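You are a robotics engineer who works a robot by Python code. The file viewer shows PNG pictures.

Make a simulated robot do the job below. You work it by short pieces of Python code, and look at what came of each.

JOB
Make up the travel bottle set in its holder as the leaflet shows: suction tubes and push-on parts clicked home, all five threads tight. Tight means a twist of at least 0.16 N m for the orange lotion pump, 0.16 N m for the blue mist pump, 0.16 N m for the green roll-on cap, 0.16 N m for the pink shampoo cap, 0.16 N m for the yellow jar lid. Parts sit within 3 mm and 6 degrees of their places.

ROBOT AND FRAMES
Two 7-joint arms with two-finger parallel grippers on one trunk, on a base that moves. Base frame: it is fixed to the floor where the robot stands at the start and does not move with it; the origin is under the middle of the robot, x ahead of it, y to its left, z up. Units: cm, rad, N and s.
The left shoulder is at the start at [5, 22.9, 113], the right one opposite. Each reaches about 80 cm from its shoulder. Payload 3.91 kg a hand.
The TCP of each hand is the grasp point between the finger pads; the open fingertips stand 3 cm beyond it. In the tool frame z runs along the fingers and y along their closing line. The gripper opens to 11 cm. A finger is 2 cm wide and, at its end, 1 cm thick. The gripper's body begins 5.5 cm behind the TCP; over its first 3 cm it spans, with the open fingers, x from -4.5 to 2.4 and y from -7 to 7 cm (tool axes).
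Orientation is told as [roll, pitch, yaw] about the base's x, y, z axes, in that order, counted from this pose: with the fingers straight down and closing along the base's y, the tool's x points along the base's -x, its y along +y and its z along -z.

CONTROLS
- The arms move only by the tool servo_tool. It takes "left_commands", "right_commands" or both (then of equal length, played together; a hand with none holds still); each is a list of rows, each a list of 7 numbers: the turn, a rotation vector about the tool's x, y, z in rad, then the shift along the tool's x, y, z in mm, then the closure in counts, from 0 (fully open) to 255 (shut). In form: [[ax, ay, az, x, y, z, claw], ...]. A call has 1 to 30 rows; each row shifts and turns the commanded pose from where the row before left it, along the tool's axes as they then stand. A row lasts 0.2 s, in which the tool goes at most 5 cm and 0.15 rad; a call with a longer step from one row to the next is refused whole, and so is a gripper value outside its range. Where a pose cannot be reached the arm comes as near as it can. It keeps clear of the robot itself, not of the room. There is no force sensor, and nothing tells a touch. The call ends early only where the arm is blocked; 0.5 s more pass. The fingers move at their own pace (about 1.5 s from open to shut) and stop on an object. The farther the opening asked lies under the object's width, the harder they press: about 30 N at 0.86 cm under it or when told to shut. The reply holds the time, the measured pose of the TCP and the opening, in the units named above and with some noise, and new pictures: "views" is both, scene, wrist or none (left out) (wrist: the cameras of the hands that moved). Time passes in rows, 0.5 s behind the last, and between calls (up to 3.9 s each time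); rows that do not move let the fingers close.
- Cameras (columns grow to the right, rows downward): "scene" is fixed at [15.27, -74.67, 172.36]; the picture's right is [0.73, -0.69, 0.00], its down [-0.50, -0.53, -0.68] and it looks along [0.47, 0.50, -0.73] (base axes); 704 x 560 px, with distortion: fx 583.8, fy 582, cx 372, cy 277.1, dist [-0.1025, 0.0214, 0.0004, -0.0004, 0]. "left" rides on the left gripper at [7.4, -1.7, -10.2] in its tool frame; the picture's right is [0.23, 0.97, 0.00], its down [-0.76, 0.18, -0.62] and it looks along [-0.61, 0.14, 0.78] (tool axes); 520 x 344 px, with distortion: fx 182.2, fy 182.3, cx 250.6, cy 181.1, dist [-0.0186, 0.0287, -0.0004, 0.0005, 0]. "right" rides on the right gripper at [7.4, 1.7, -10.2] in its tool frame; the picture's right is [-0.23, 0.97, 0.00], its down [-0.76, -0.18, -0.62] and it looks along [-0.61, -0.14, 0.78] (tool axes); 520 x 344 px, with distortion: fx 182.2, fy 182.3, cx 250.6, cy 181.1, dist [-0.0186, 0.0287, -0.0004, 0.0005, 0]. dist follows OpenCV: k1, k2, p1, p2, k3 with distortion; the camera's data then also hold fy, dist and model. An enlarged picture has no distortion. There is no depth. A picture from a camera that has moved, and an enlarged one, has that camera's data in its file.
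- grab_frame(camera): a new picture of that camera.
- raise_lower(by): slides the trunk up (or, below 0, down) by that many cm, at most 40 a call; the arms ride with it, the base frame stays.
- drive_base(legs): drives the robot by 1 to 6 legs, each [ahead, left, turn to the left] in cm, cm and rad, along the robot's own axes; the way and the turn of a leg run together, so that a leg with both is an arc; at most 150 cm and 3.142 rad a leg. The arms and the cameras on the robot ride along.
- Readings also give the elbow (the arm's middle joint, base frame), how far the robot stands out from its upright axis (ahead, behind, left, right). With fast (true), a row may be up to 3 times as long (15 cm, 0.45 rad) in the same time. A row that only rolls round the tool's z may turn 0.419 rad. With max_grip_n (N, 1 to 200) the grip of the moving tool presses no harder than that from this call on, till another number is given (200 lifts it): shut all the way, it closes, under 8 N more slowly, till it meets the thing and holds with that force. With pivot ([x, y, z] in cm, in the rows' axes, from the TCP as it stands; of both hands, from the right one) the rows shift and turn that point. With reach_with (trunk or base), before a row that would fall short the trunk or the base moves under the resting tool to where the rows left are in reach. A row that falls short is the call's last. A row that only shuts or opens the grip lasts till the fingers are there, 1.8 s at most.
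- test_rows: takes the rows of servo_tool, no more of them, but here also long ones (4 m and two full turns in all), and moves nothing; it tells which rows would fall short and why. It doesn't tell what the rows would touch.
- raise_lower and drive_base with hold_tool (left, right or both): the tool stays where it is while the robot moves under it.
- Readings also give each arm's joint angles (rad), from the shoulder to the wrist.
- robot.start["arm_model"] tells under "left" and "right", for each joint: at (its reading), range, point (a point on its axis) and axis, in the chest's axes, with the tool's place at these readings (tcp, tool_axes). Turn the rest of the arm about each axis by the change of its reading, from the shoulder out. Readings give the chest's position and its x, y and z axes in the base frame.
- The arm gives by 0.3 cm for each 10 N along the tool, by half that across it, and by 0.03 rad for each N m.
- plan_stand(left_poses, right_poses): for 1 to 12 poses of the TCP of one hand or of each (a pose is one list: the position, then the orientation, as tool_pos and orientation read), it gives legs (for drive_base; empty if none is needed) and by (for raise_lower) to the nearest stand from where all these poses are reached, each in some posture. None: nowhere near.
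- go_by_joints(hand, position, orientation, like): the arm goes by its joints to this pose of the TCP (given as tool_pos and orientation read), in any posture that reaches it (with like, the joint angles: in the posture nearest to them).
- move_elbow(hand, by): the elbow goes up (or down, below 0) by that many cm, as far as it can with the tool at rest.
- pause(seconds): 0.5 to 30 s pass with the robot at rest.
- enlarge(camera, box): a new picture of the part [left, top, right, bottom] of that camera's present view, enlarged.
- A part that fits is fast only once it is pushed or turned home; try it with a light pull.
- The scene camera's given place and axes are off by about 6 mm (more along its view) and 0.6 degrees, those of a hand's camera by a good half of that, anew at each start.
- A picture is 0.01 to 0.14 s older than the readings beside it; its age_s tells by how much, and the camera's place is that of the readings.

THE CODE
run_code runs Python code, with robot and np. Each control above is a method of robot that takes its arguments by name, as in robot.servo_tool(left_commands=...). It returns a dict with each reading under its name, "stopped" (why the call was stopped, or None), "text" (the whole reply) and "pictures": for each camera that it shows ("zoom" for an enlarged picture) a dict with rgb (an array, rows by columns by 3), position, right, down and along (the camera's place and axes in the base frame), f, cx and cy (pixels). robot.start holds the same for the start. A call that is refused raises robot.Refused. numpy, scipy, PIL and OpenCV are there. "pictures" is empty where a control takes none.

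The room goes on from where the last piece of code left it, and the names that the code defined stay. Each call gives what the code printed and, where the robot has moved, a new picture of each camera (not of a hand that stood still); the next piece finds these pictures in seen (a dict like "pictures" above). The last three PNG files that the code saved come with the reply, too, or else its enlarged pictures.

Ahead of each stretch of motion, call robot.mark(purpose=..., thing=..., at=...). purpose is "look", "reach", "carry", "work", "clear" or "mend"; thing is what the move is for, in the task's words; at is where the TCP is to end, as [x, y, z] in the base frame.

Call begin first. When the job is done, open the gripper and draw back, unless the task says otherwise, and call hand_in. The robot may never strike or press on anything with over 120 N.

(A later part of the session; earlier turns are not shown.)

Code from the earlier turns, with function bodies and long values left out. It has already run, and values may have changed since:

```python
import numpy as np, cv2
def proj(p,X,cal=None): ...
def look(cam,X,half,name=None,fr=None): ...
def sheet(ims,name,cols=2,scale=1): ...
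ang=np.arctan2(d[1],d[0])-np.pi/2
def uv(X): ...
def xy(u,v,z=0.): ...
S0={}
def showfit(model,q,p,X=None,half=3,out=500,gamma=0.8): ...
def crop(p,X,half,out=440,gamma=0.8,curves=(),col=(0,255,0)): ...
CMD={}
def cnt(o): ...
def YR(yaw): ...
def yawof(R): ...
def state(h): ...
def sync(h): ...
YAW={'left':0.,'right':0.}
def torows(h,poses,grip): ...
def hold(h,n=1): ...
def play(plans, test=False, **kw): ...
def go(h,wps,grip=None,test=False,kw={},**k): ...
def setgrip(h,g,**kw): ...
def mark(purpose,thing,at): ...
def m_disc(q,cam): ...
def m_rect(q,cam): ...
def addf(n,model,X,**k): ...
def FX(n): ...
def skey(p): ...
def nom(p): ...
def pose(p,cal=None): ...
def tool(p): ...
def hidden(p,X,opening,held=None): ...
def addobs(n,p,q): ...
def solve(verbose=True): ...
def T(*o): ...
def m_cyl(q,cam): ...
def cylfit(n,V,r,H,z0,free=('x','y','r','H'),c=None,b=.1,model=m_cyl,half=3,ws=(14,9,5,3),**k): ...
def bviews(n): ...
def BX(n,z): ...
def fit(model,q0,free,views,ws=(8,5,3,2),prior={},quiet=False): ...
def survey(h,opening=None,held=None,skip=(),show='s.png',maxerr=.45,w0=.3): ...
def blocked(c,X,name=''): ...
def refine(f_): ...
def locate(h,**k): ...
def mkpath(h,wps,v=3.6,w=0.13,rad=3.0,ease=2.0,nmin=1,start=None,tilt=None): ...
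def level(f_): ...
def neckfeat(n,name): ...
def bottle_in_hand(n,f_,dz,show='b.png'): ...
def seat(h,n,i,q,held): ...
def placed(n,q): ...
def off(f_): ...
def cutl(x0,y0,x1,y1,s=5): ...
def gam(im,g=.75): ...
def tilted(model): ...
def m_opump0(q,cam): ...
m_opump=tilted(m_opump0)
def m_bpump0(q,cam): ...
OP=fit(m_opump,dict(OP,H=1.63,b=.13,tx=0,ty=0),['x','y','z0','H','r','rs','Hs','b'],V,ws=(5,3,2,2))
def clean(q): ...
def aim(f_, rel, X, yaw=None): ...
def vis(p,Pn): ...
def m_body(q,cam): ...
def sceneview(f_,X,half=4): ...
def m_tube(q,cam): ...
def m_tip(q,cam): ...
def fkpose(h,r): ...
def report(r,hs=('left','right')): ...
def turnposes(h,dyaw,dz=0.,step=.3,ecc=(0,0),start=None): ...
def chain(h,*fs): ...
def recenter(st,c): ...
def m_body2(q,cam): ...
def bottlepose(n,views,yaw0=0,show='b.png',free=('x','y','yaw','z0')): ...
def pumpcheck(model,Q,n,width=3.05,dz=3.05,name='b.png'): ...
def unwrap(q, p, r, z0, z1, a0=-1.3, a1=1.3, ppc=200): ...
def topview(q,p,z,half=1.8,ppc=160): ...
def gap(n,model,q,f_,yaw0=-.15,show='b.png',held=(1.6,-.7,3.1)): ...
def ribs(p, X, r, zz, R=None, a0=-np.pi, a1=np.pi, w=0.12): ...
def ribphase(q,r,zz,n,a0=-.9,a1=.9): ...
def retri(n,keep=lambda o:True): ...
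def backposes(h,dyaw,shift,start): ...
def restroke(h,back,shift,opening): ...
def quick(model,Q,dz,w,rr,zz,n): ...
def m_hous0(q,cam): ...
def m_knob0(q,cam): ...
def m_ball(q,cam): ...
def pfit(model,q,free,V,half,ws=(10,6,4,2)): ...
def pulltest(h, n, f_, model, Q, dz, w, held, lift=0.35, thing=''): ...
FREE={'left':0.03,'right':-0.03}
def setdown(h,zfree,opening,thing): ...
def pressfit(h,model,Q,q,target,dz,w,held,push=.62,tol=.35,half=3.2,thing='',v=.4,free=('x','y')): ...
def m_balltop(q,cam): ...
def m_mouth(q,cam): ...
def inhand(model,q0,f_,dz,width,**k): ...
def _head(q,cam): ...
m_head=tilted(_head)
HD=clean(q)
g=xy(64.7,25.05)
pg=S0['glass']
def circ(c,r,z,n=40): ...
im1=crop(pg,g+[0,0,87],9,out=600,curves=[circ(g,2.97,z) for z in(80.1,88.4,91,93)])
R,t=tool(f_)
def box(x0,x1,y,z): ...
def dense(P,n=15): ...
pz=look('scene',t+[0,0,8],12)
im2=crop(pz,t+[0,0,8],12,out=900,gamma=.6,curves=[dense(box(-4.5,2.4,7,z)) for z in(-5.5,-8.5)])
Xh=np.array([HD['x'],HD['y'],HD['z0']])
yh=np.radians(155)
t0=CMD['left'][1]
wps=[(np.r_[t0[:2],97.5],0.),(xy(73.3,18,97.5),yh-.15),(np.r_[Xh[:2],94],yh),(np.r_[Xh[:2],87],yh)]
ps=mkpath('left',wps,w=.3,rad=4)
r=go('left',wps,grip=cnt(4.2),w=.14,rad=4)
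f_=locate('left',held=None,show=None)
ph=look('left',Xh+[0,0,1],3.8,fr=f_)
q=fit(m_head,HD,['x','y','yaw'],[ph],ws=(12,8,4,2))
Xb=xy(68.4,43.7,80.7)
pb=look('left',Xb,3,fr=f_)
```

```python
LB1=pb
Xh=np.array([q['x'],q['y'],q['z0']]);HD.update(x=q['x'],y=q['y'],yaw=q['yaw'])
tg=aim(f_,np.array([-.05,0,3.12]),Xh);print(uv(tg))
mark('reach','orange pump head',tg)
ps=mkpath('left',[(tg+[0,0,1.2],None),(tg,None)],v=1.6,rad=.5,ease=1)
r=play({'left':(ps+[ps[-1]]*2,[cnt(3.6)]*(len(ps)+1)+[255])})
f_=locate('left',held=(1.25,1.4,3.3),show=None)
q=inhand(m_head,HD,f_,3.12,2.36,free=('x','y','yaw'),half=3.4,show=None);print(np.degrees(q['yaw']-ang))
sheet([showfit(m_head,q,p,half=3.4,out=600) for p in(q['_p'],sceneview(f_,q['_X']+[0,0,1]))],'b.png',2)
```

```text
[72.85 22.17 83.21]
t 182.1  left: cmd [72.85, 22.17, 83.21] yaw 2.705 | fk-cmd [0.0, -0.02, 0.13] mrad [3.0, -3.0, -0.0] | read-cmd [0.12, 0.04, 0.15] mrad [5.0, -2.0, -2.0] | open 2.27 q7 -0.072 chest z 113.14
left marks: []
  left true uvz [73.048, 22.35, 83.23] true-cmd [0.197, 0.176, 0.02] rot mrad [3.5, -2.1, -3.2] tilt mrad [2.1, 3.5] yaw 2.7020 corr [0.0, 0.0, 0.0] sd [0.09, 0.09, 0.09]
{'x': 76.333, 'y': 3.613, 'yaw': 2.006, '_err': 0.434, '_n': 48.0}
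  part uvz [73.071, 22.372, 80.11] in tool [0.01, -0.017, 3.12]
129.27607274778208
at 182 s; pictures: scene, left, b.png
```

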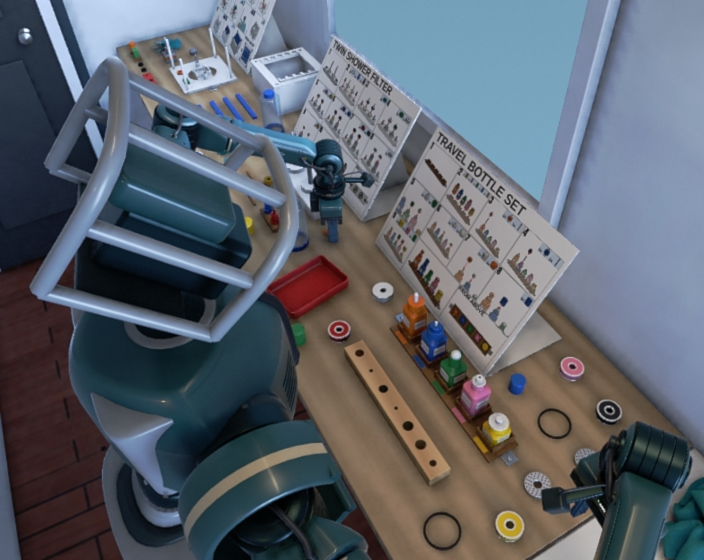

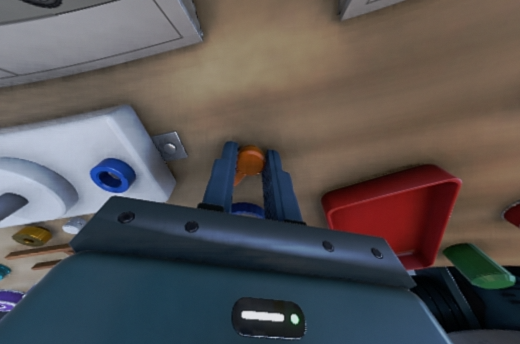

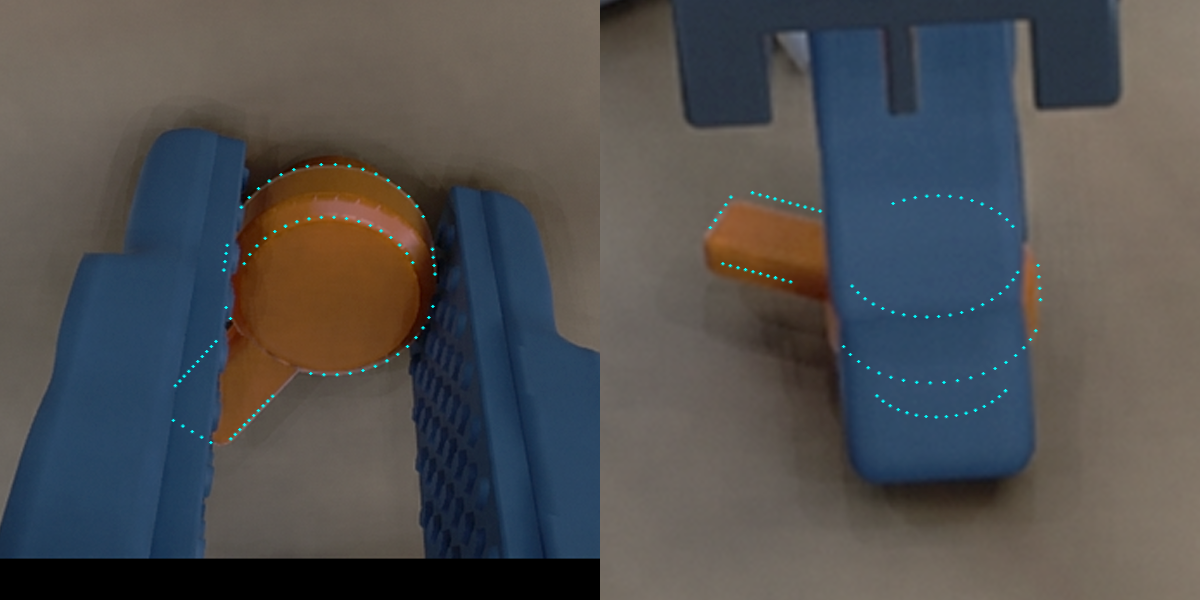

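```python
relH=q['_rel'].copy();yp=np.radians(205.4)
t0=CMD['left'][1];tg=xy(74.35,-10.6,97.3)
wps=[(np.r_[t0[:2],94],YAW['left']),(xy(73.8,5,98.5),yp-.4),(tg+[0,0,.8],yp),(tg,yp)]
go('left',wps,test=True,rad=4)
mark('carry','orange pump head',xy(74.43,-10.56,94.3))
r=go('left',wps,rad=4)
f_=locate('left',held=(1.25,1.4,3.3),show=None)
Hq=dict(HD,yaw=ang+np.pi)
q=inhand(m_head,Hq,f_,3.14,2.36,free=('x','y','yaw'),half=3.4,show=None);print(np.degrees(q['yaw']-ang))
c=xy(74.43,-10.56,88.36);o=dict(OP,x=c[0],y=c[1],z0=c[2])
ph=look('left',c+[0,0,2],3.5,fr=f_);ph['hide']=(2.36,(1.25,1.4,3.3));nom(ph);ps2=sceneview(f_,c+[0,0,4],5)
o=fit(m_opump,o,['x','y','z0'],[ph,ps2],ws=(10,6,3,2));print(uv([o['x'],o['y'],o['z0']]))
sheet([showfit(m_opump,o,ph,half=3.5,out=600),showfit(m_opump,o,ps2,X=c+[0,0,4],half=5,out=600),showfit(m_head,q,ps2,X=c+[0,0,4],half=5,out=600)],'b.png',3)
k=bottlepose('obottle',[ps2,ph],0,show=None)
```

```text
15 rows: every row is in reach
t 185.7  left: cmd [74.35, -10.6, 97.3] yaw 3.585 | fk-cmd [0.05, -0.04, 0.2] mrad [-1.0, -7.0, -3.0] | read-cmd [-0.02, -0.08, 0.12] mrad [-2.0, -5.0, -1.0] | open 2.27 q7 1.62 chest z 113.1
left marks: ['redsp', 'whsp']
  left true uvz [74.435, -10.515, 97.438] true-cmd [0.085, 0.085, 0.138] rot mrad [-1.4, -5.7, -4.4] tilt mrad [5.7, -1.4] yaw -2.7027 corr [0.15, 0.03, 0.1] sd [0.03, 0.03, 0.04]
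{'x': 69.498, 'y': -28.594, 'yaw': 2.875, '_err': 0.414, '_n': 46.0}
  part uvz [74.409, -10.525, 94.298] in tool [-0.042, -0.014, 3.14]
179.06669417261477
{'x': 69.479, 'y': -28.658, 'z0': 88.404, '_err': 0.328, '_n': 295.0}
[ 74.41 -10.59  88.4 ]
  obottle uvz [74.41, -10.58, 80.71] yaw deg -0.5 tilt 0 0 err 0.19
at 186 s; pictures: scene, left, b.png
```

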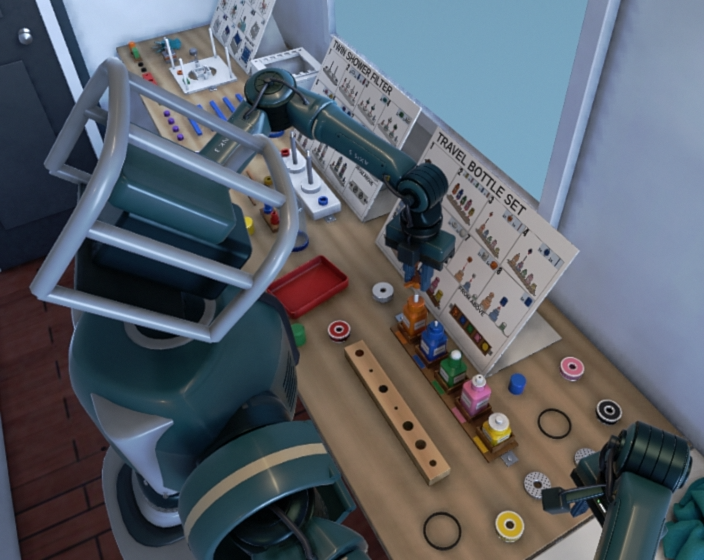

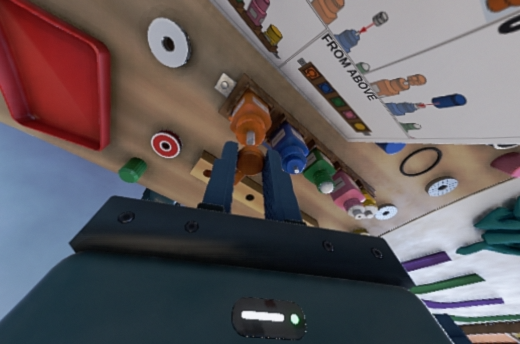

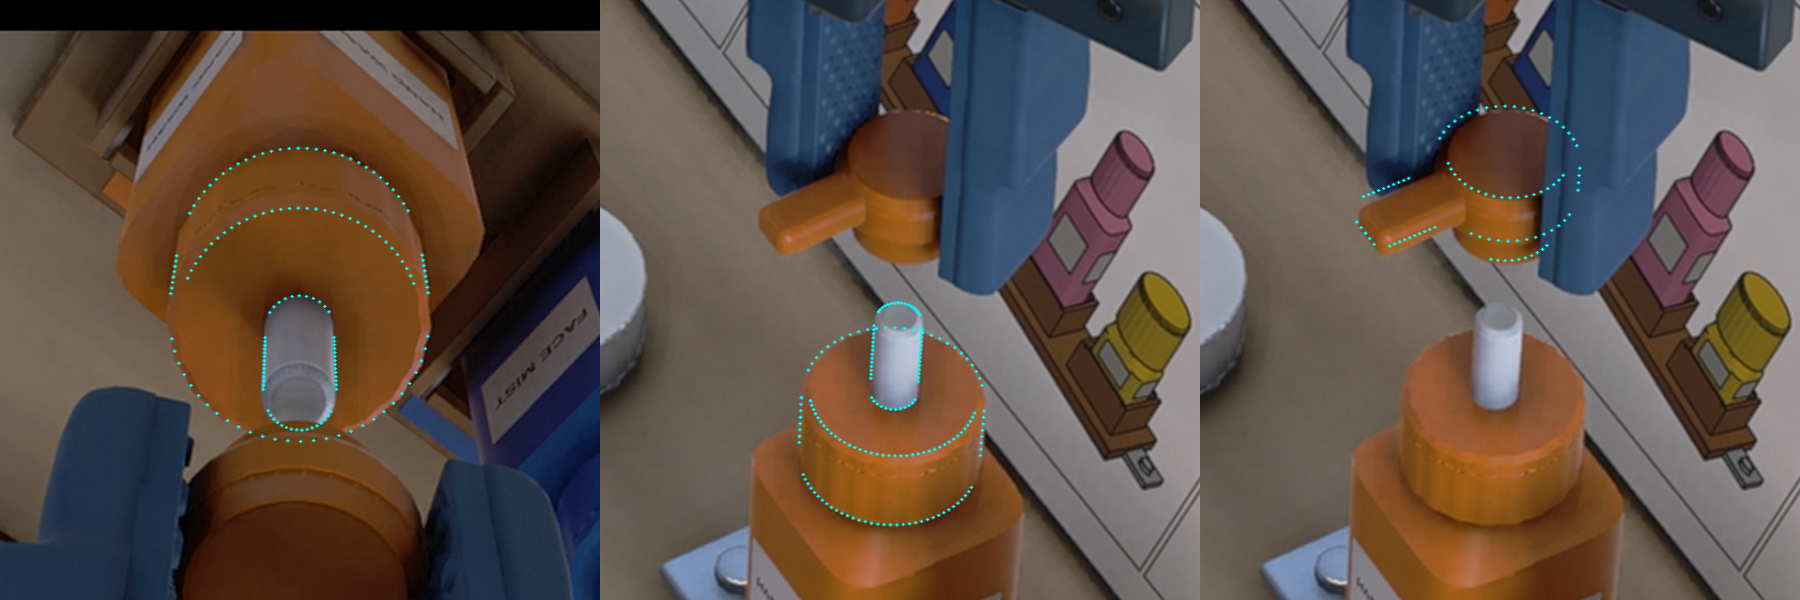

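```python
ST=np.array([o['x'],o['y'],o['z0']+OP['Hs']]);print('stem top',uv(ST))
def both(model,q,f_,free,X=None,half=4,ws=(5,3,2)):
    ps2=sceneview(f_,q['_X']+[0,0,0] if X is None else X,half)
    q2=fit(model,clean(q),list(free),[ps2,q['_p']],ws=ws,quiet=True);R,t=tool(f_)
    q2['_X']=np.array([q2['x'],q2['y'],q2['z0']]);q2['_rel']=R.T@(q2['_X']-t);q2['_p']=q['_p'];q2['_s']=ps2
    print('  both: uvz',uv(q2['_X']).round(3).tolist(),'rel',q2['_rel'].round(3).tolist(),'yaw',round(np.degrees(q2.get('yaw',ang)-ang),1),'tilt',round(q2.get('tx',0),3),round(q2.get('ty',0),3),'err',round(q2['_err'],2))
    return q2
q2=both(m_head,q,f_,('x','y','z0','yaw'))
q3=both(m_head,q,f_,('x','y','z0','yaw','tx','ty'))
yn=YAW['left']+(ang+np.pi-q2['yaw'])
tg=aim(f_,q2['_rel'],ST+[0,0,.25],yaw=yn)
mark('carry','orange pump head',tg)
r=go('left',[(tg,yn)],v=.9,ease=1)
f_=locate('left',held=(1.25,1.4,3.3),show=None)
q=inhand(m_head,Hq,f_,q2['_rel'][2],2.36,free=('x','y','yaw'),half=3.4,show=None)
q2=both(m_head,q,f_,('x','y','z0','yaw'))
print('to stem',uv(ST-q2['_X']).round(3))
sheet([showfit(m_head,q2,q2['_p'],half=3.4,out=600),showfit(m_head,q2,q2['_s'],half=3.4,out=600),showfit(m_opump,o,q2['_s'],X=q2['_X'],half=3.4,out=600)],'b.png',3)
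```

```text
stem top [ 74.41 -10.59  91.97]
  both: uvz [74.397, -10.538, 94.264] rel [-0.059, -0.007, 3.173] yaw 182.2 tilt 0 0 err 0.3
  both: uvz [74.473, -10.616, 94.265] rel [-0.024, 0.095, 3.173] yaw 179.6 tilt -0.048 -0.029 err 0.34
t 186.9  left: cmd [74.36, -10.66, 95.25] yaw 3.546 | fk-cmd [0.02, 0.07, 0.0] mrad [1.0, -3.0, 1.0] | read-cmd [0.01, 0.16, 0.02] mrad [1.0, -5.0, -1.0] | open 2.27 q7 1.595 chest z 113.09
left marks: ['redsp', 'whsp', 'oring2']
  left true uvz [74.455, -10.598, 95.239] true-cmd [0.095, 0.058, -0.013] rot mrad [2.9, -2.2, -2.9] tilt mrad [2.2, 2.8] yaw -2.7396 corr [0.12, -0.15, -0.0] sd [0.04, 0.04, 0.03]
{'x': 69.476, 'y': -28.664, 'yaw': 2.856, '_err': 0.296, '_n': 45.0}
  part uvz [74.406, -10.598, 92.066] in tool [-0.056, -0.013, 3.173]
  both: uvz [74.406, -10.579, 92.058] rel [-0.048, -0.031, 3.181] yaw 178.8 tilt 0 0 err 0.34
to stem [ 0.   -0.01 -0.09]
at 187 s; pictures: scene, left, b.png
```

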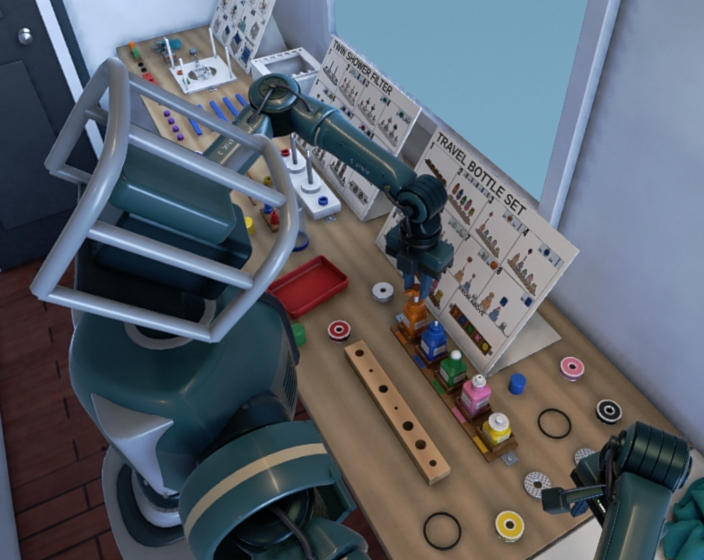

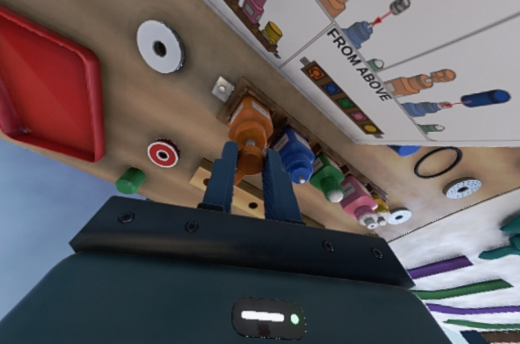

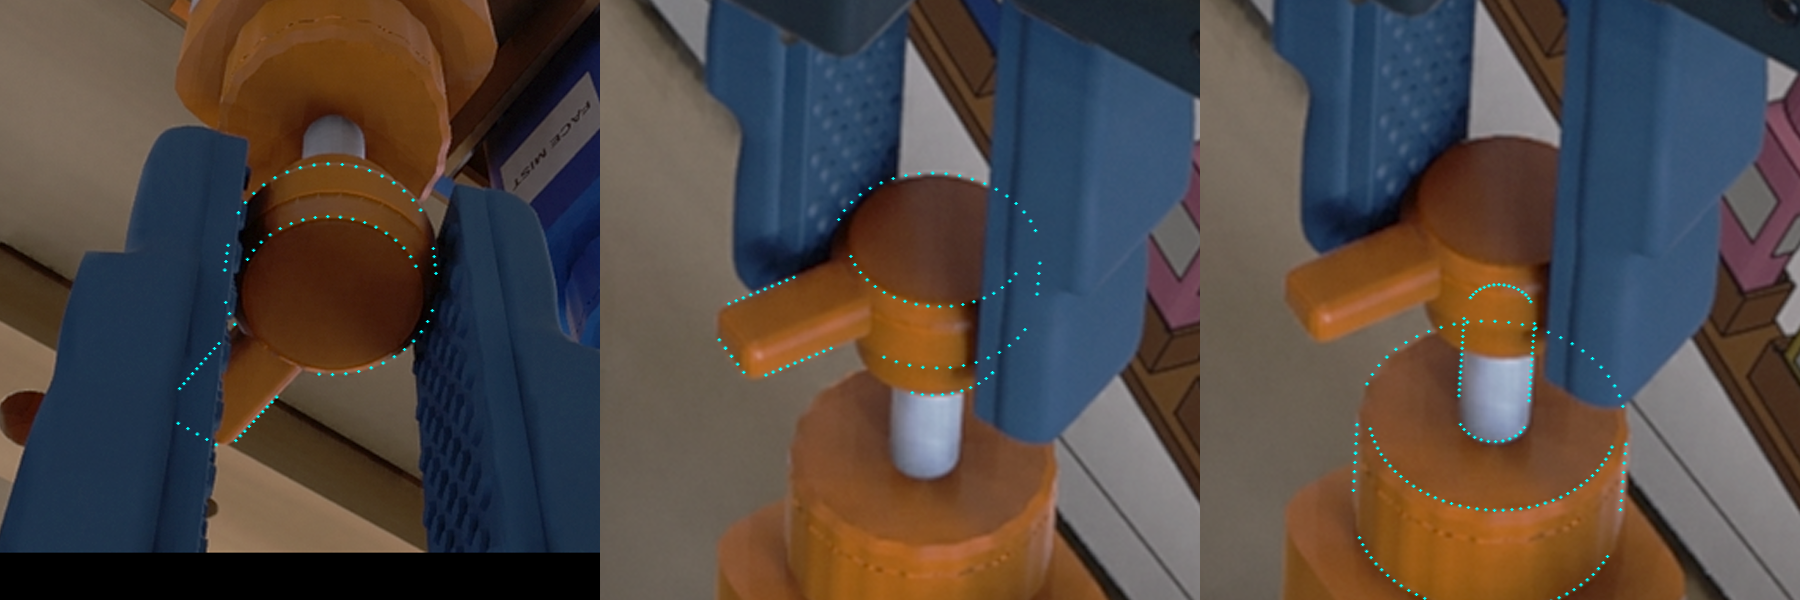

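```python
FREE['left']=off(f_)[2] if abs(off(f_)[2])<.1 else FREE['left'];print(FREE)
tg=CMD['left'][1]+(ST-q2['_X'])-[0,0,.8]
mark('work','orange pump head: push onto its stem',tg)
r=go('left',[(tg,YAW['left']+.015)],v=.35,ease=1)
def mh():
    f_=locate('left',held=(1.25,1.4,3.3),show=None)
    q=inhand(m_head,Hq,f_,3.175,2.36,free=('x','y','yaw'),half=3.4,show=None)
    q2=both(m_head,q,f_,('x','y','z0','yaw'))
    print('head bottom under stem top',uv(ST-q2['_X']).round(3))
    sheet([showfit(m_head,q2,q2['_p'],half=3.4,out=600),showfit(m_head,q2,q2['_s'],half=3.4,out=600),showfit(m_opump,o,q2['_s'],X=q2['_X'],half=3.4,out=600)],'b.png',3)
    return f_,q2
f_,q2=mh()
```

```text
{'left': np.float64(-0.012637372615145637), 'right': -0.03}
t 188.0  left: cmd [74.36, -10.67, 94.36] yaw 3.561 | fk-cmd [0.11, -0.01, 0.54] mrad [-3.0, -9.0, -7.0] | read-cmd [0.03, -0.0, 0.45] mrad [-1.0, -7.0, -8.0] | open 2.27 q7 1.604 chest z 113.1
left marks: ['redsp', 'whsp']
  left true uvz [74.504, -10.552, 94.872] true-cmd [0.143, 0.117, 0.513] rot mrad [-2.2, -7.4, -9.8] tilt mrad [7.4, -2.3] yaw -2.7314 corr [0.09, -0.02, 0.08] sd [0.03, 0.03, 0.04]
{'x': 69.584, 'y': -28.666, 'yaw': 2.857, '_err': 0.39, '_n': 46.0}
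  part uvz [74.511, -10.574, 91.697] in tool [-0.021, 0.007, 3.175]
  both: uvz [74.479, -10.592, 91.608] rel [-0.058, 0.011, 3.264] yaw 178.8 tilt 0 0 err 0.41
head bottom under stem top [-0.07  0.    0.36]
at 188 s; pictures: scene, left, b.png
```

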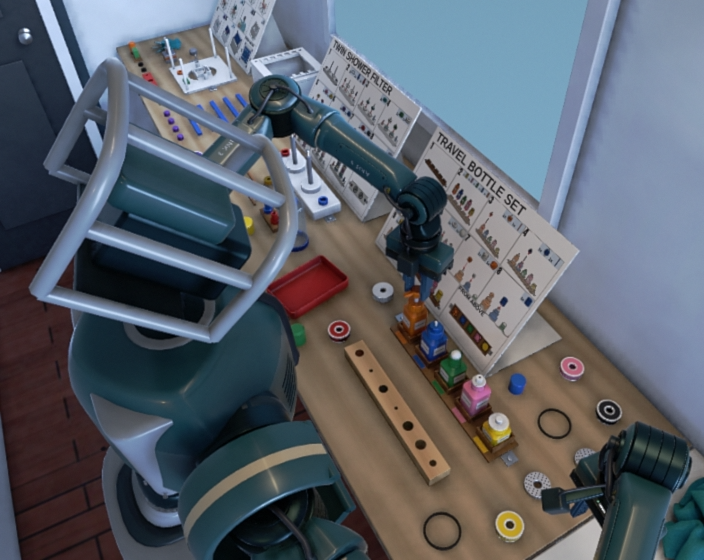

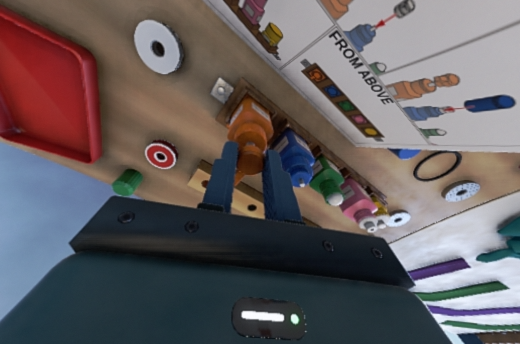

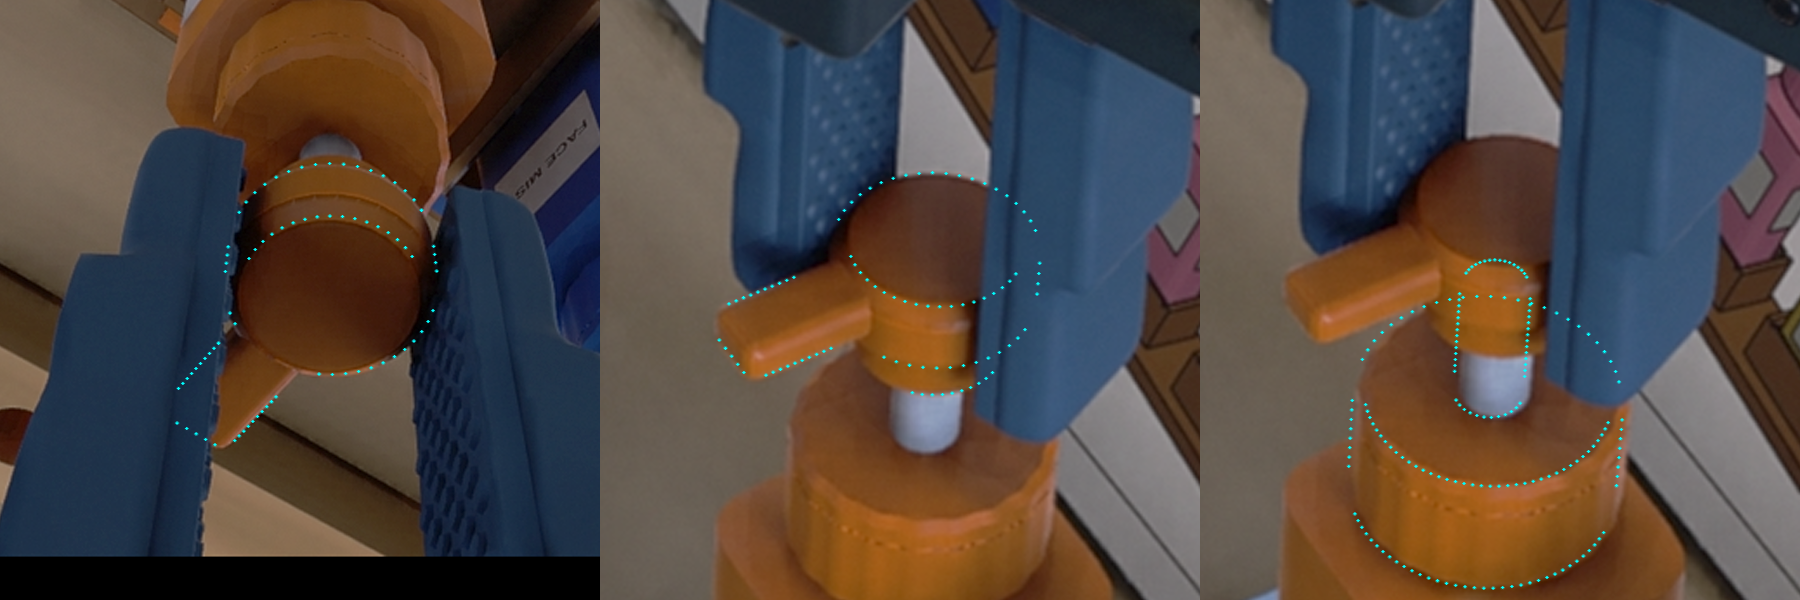

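```python
tg=CMD['left'][1]+xy(-.05,0,-.42)
mark('work','orange pump head: press home',tg)
r=go('left',[(tg,None)],v=.25,ease=1)
f_,q2=mh()
```

```text
t 188.9  left: cmd [74.31, -10.67, 93.94] yaw 3.561 | fk-cmd [0.11, 0.0, 0.53] mrad [-2.0, -10.0, -6.0] | read-cmd [0.07, 0.08, 0.43] mrad [-2.0, -10.0, -6.0] | open 2.27 q7 1.611 chest z 113.09
left marks: ['redsp', 'whsp', 'oring2']
  left true uvz [74.455, -10.611, 94.354] true-cmd [0.144, 0.057, 0.415] rot mrad [2.2, -5.9, -7.9] tilt mrad [5.9, 2.1] yaw -2.7296 corr [0.14, 0.03, -0.04] sd [0.02, 0.02, 0.02]
{'x': 69.521, 'y': -28.689, 'yaw': 2.866, '_err': 0.308, '_n': 47.0}
  part uvz [74.456, -10.611, 91.179] in tool [-0.019, -0.001, 3.175]
  both: uvz [74.453, -10.603, 91.179] rel [-0.018, -0.01, 3.175] yaw 178.9 tilt 0 0 err 0.38
head bottom under stem top [-0.05  0.01  0.79]
at 189 s; pictures: scene, left, b.png
```

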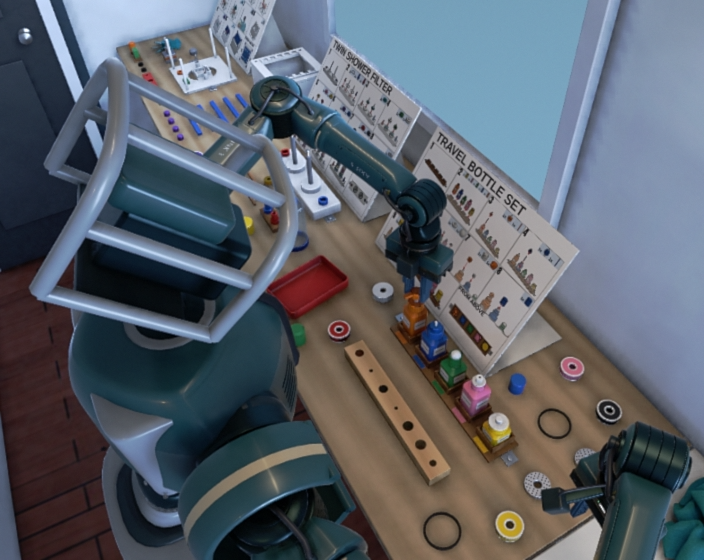

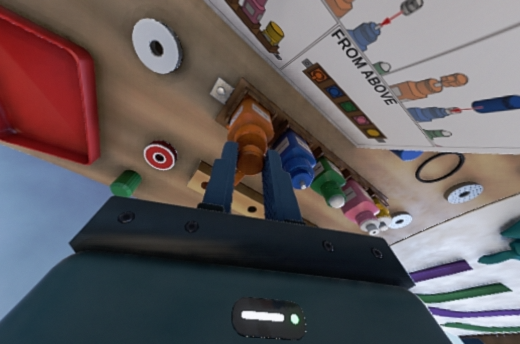

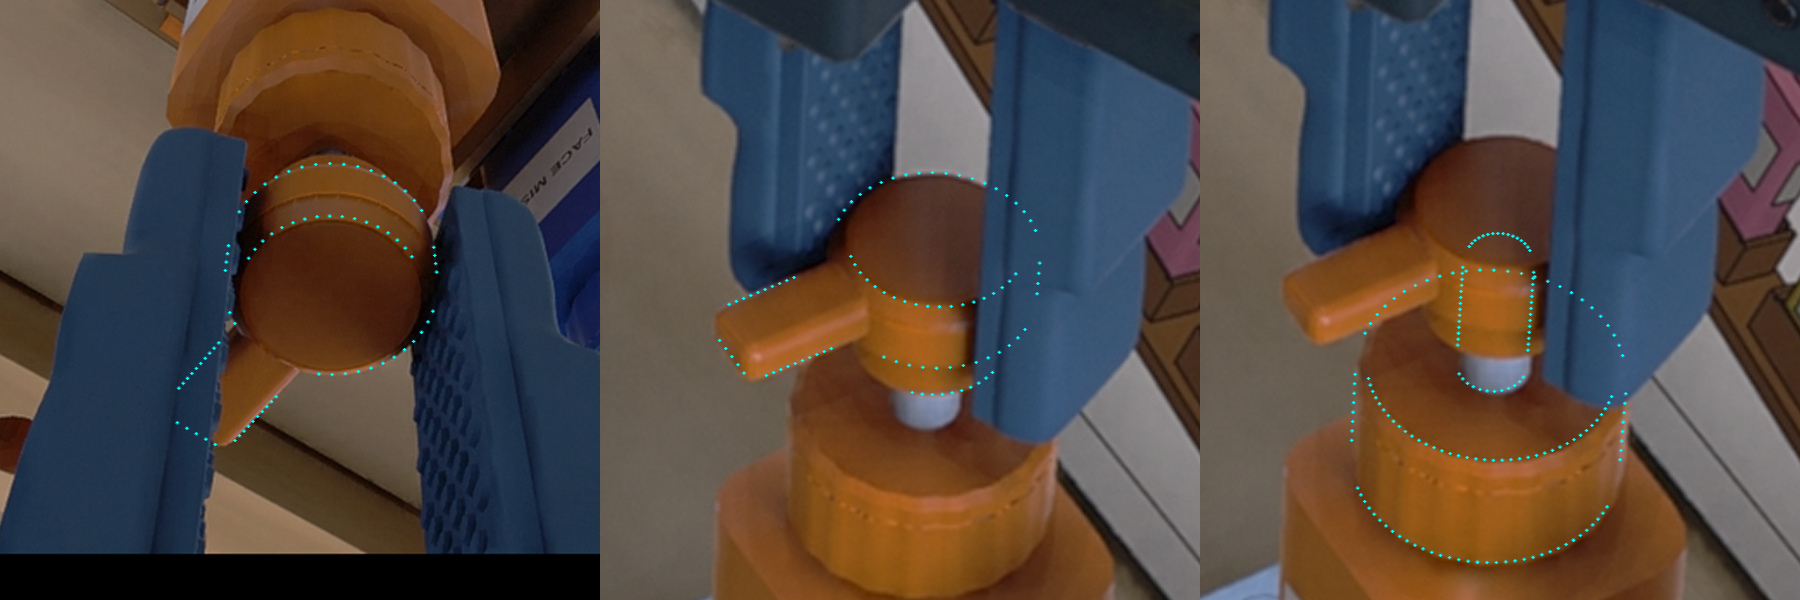

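```python
tg=CMD['left'][1]-[0,0,.35]
mark('work','orange pump head: press home',tg)
r=go('left',[(tg,None)],v=.25,ease=1)
f_,q2=mh()
if ST[2]-q2['z0']<.9:
    f_,zfree=pulltest('left','obottle',f_,m_head,Hq,3.175,2.36,(1.25,1.4,3.3),lift=.35,thing='orange pump head')
```

```text
t 189.7  left: cmd [74.31, -10.67, 93.59] yaw 3.561 | fk-cmd [0.13, 0.12, 1.02] mrad [-2.0, -12.0, -6.0] | read-cmd [-0.09, 0.01, 0.7] mrad [-3.0, -10.0, -6.0] | open 2.27 q7 1.613 chest z 113.3
left marks: ['redsp', 'whsp']
  left true uvz [74.424, -10.598, 94.359] true-cmd [0.113, 0.071, 0.77] rot mrad [-2.4, -11.5, -8.2] tilt mrad [11.5, -2.4] yaw -2.7299 corr [0.02, -0.03, -0.02] sd [0.02, 0.02, 0.03]
{'x': 69.5, 'y': -28.691, 'yaw': 2.858, '_err': 0.366, '_n': 45.0}
  part uvz [74.435, -10.619, 91.184] in tool [-0.029, 0.002, 3.175]
  both: uvz [74.415, -10.639, 91.133] rel [-0.056, 0.012, 3.226] yaw 179.8 tilt 0 0 err 0.36
head bottom under stem top [-0.01  0.05  0.83]
  obottle uvz [74.42, -10.61, 80.68] yaw deg -0.7 tilt 0 0 err 0.24
t 191.0  left: cmd [74.31, -10.67, 94.72] yaw 3.561 | fk-cmd [-0.02, 0.11, 0.06] mrad [-1.0, -4.0, -9.0] | read-cmd [-0.02, 0.17, 0.11] mrad [-1.0, -4.0, -7.0] | open 2.27 q7 1.607 chest z 113.07
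left marks: ['redsp', 'whsp']
  left true uvz [74.358, -10.505, 94.826] true-cmd [0.047, 0.164, 0.104] rot mrad [-1.1, -5.1, -9.6] tilt mrad [5.1, -1.1] yaw -2.7313 corr [0.06, 0.05, 0.03] sd [0.03, 0.02, 0.03]
  hand rose 0.47, bottle rose 0.43
at 191 s; pictures: scene, left, b.png
```

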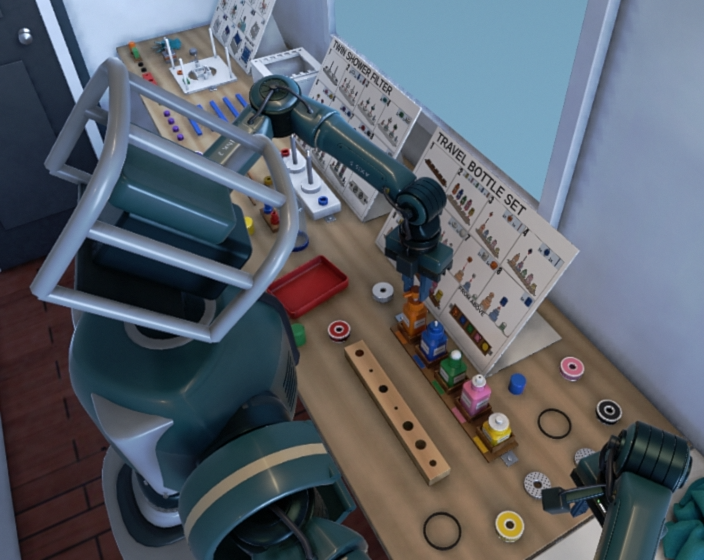

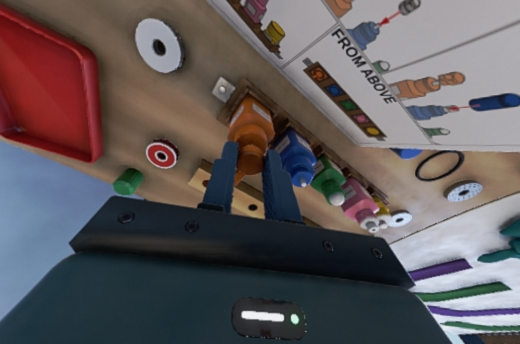

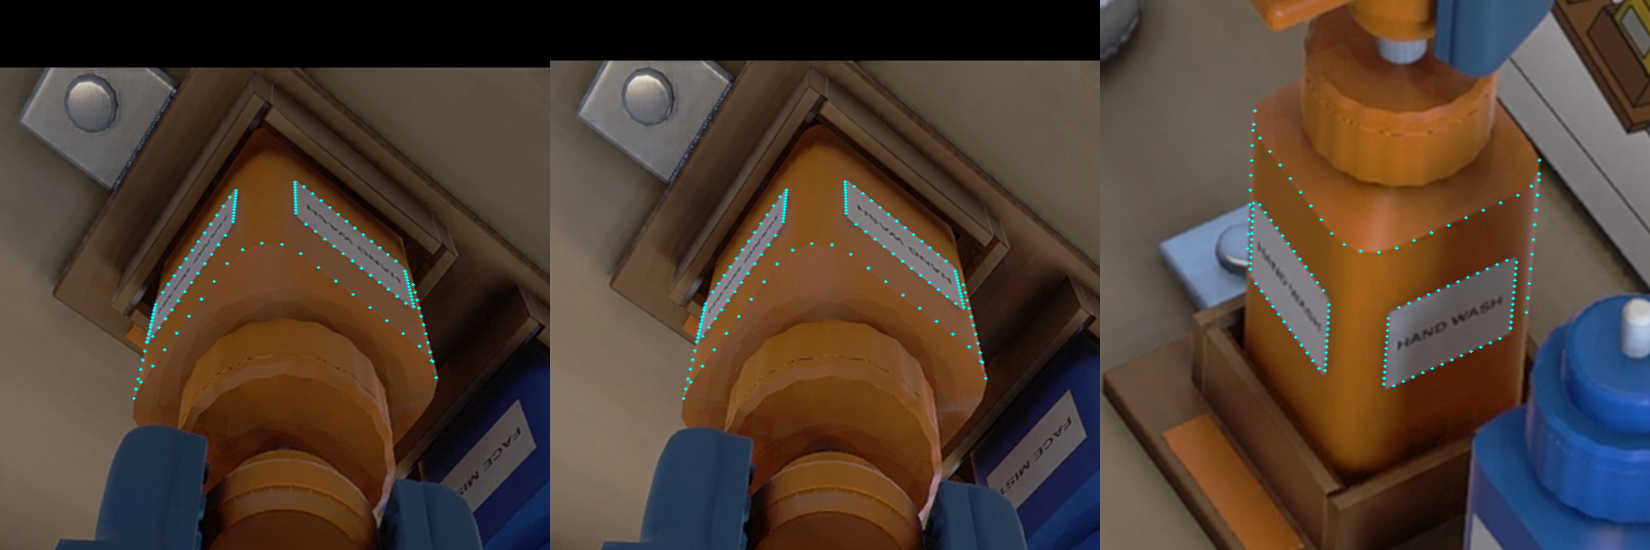

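```python
r=setdown('left',zfree,3.6,'orange pump head')
Xb=xy(68.4,43.7,80.06)
pz=look('scene',xy(71,42,86),13);nom(pz)
def dots(p,X,half,pts,out=900,gamma=.8):
    return crop(p,X,half,out=out,gamma=gamma,curves=[(P,None,np.ones(len(P),bool)) for P in pts])
pts=[np.linspace(xy(75.3,38,82),xy(75.3,38,94),13),np.linspace(xy(75.3,47.6,82),xy(75.3,47.6,94),13),circ(Xb,.75,81.3)]
try: im=dots(pz,xy(71,42,86),13,pts)
except Exception as e: print(e);im=crop(pz,xy(71,42,86),13,out=900)
sheet([im],'a.png',1)
for P in pts[:2]: print(proj(pz,P[[0,-1]]))
t0=CMD['left'][1];yb=np.radians(245)
wps=[(np.r_[t0[:2],99],YAW['left']),(np.r_[Xb[:2],99],yb),(np.r_[Xb[:2],91.5],yb)]
go('left',wps+[(np.r_[Xb[:2],91],2*np.pi+.15),(np.r_[Xb[:2],83],2*np.pi+.15)],test=True,rad=4,w=.4)
```

```text
t 192.0  left: cmd [74.31, -10.67, 94.33] yaw 3.561 | fk-cmd [0.02, 0.14, 0.08] mrad [-1.0, -3.0, 3.0] | read-cmd [-0.02, 0.1, 0.09] mrad [0.0, -3.0, 1.0] | open 3.55 q7 1.618 chest z 113.08
setting an array element with a sequence. The requested array has an inhomogeneous shape after 1 dimensions. The detected shape was (3,) + inhomogeneous part.
[[480.46 370.98]
 [458.15 159.95]]
[[398.74 265.63]
 [372.25  56.68]]
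26 rows: every row is in reach
at 192 s; pictures: scene, left, a.png
```

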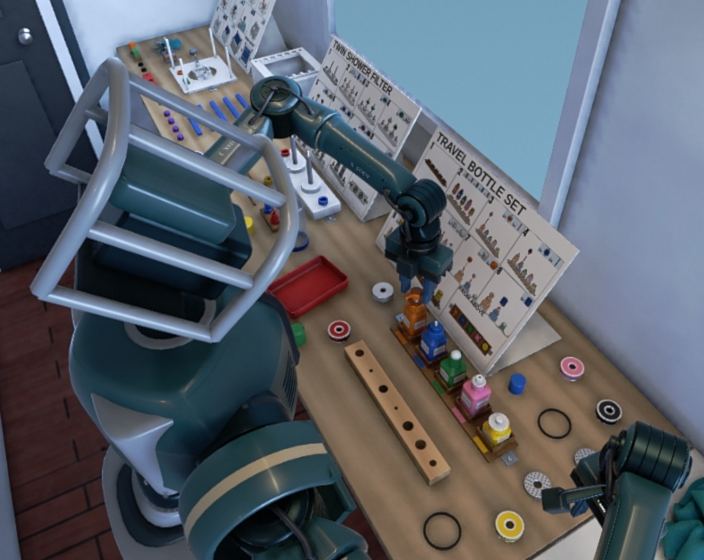

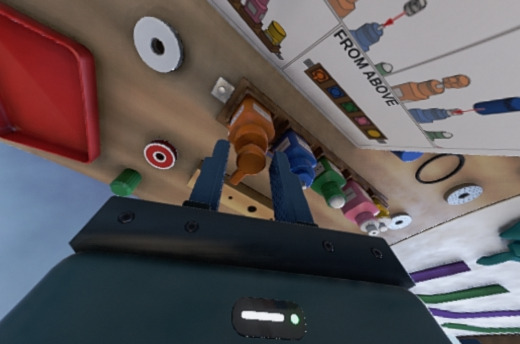

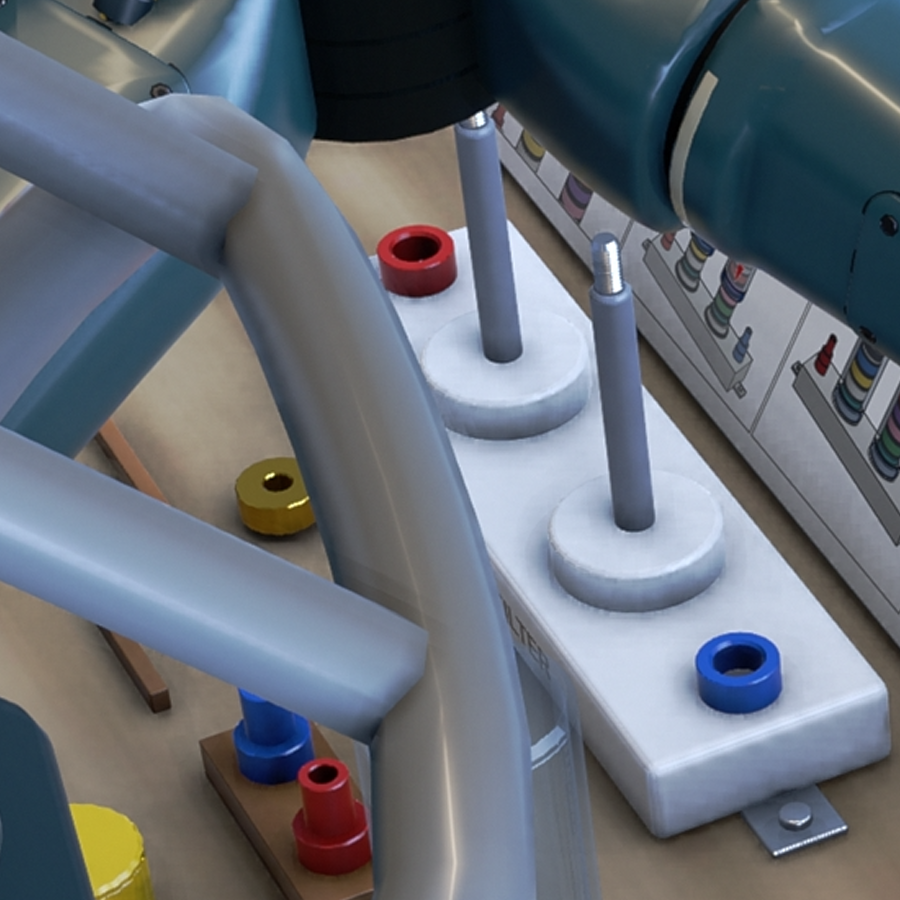

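```python
from PIL import Image
def over(p,pts,name='a.png',s=2):
    im=cv2.resize(p['rgb'],None,fx=s,fy=s,interpolation=cv2.INTER_CUBIC).copy()
    for P in pts:
        for u in proj(p,np.array(P)): cv2.circle(im,(int((u[0]+.5)*s),int((u[1]+.5)*s)),2,(0,255,255),-1)
    Image.fromarray(im).save(name)
over(pz,pts+[circ(xy(64.7,25.05),1.5,93.5)])
```

```text
at 192 s; pictures: a.png
```

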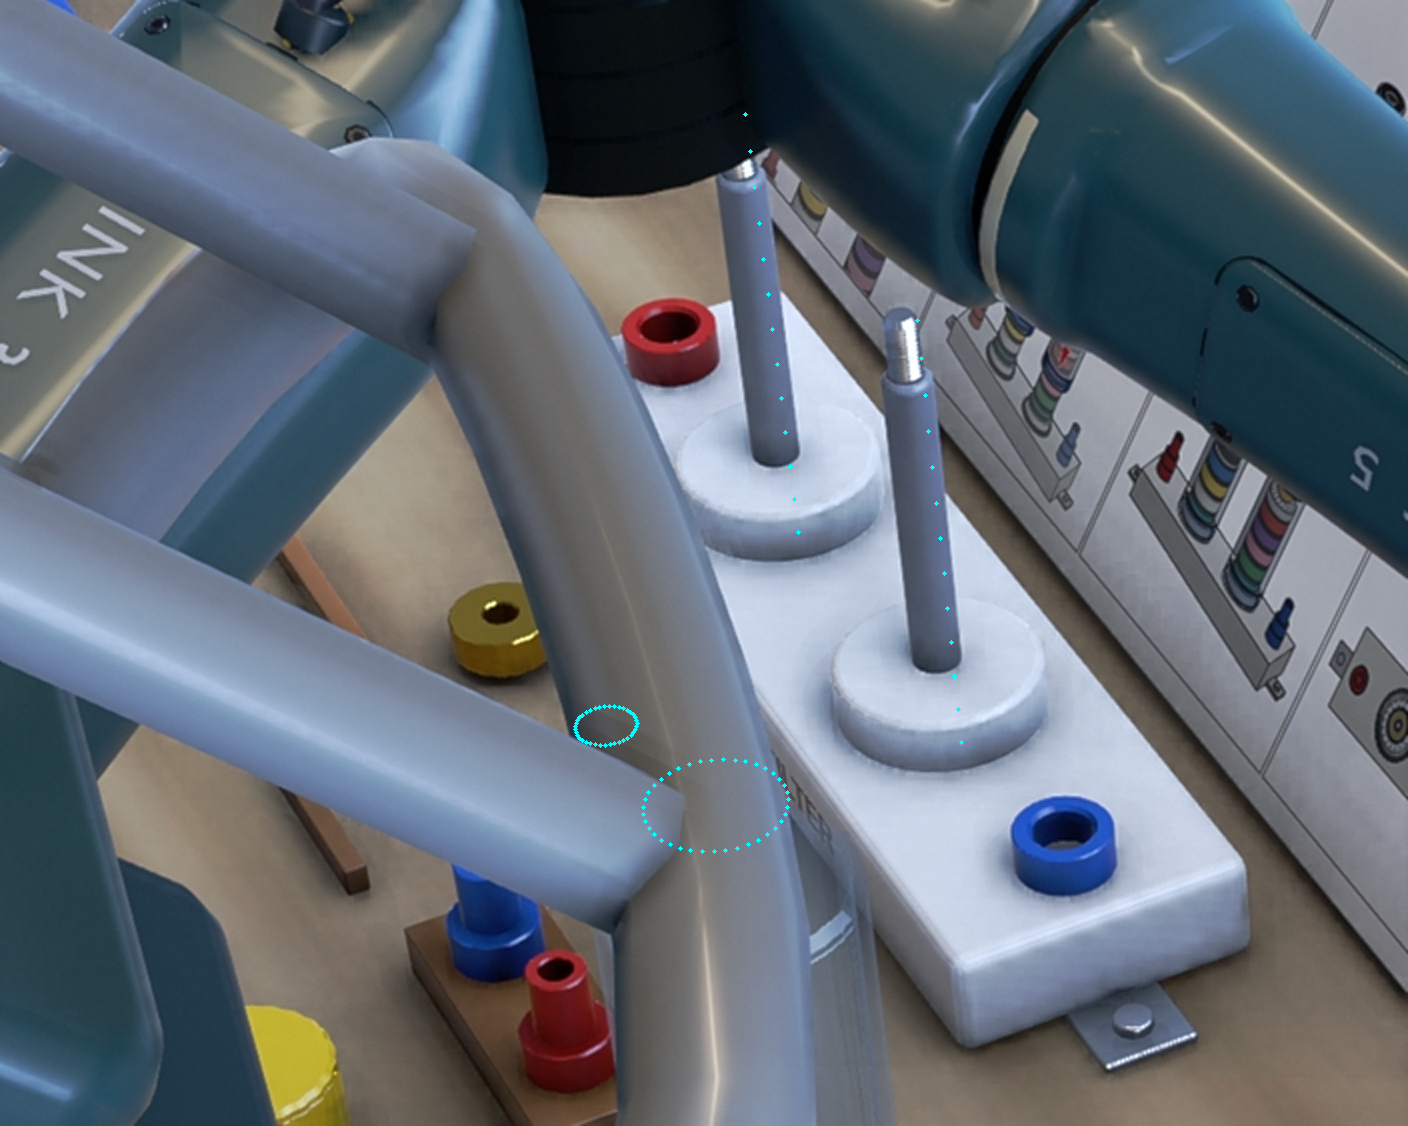

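```python
mark('reach','white spray button',np.r_[Xb[:2],83.05])
r=go('left',wps,grip=cnt(3.4),rad=4)
f_=locate('left',held=None,show=None)
pb=look('left',Xb+[0,0,.6],2.5,fr=f_);nom(pb);LB2=pb
print(uv(pb['position']))
pw=look('left',Xb+[0,0,.6],10,fr=f_);nom(pw)
sheet([crop(pb,Xb+[0,0,.6],1.6,out=800),crop(pw,Xb+[0,0,.6],10,out=800)],'b.png',2)
```

```text
t 196.4  left: cmd [68.4, 43.7, 91.5] yaw 4.276 | fk-cmd [0.15, 0.18, -0.06] mrad [1.0, 1.0, -7.0] | read-cmd [0.14, 0.21, 0.16] mrad [0.0, 1.0, -6.0] | open 3.35 q7 0.768 chest z 113.06
left marks: ['brass1']
  left true uvz [68.625, 43.832, 91.459] true-cmd [0.225, 0.132, -0.041] rot mrad [0.5, 1.1, -7.9] tilt mrad [-1.1, 0.5] yaw -2.0150 corr [0.0, -0.01, 0.0] sd [0.02, 0.02, 0.09]
[ 70.25  51.27 101.66]
Traceback (most recent call last):
  File "code112", line 7, in <module>
    sheet([crop(pb,Xb+[0,0,.6],1.6,out=800),crop(pw,Xb+[0,0,.6],10,out=800)],'b.png',2)
           ~~~~^^^^^^^^^^^^^^^^^^^^^^^^^^^^
TypeError: over() got an unexpected keyword argument 'gamma'
at 196 s; pictures: scene, left, 1147_zoom.png, 1148_zoom.png, 1149_zoom.png
```

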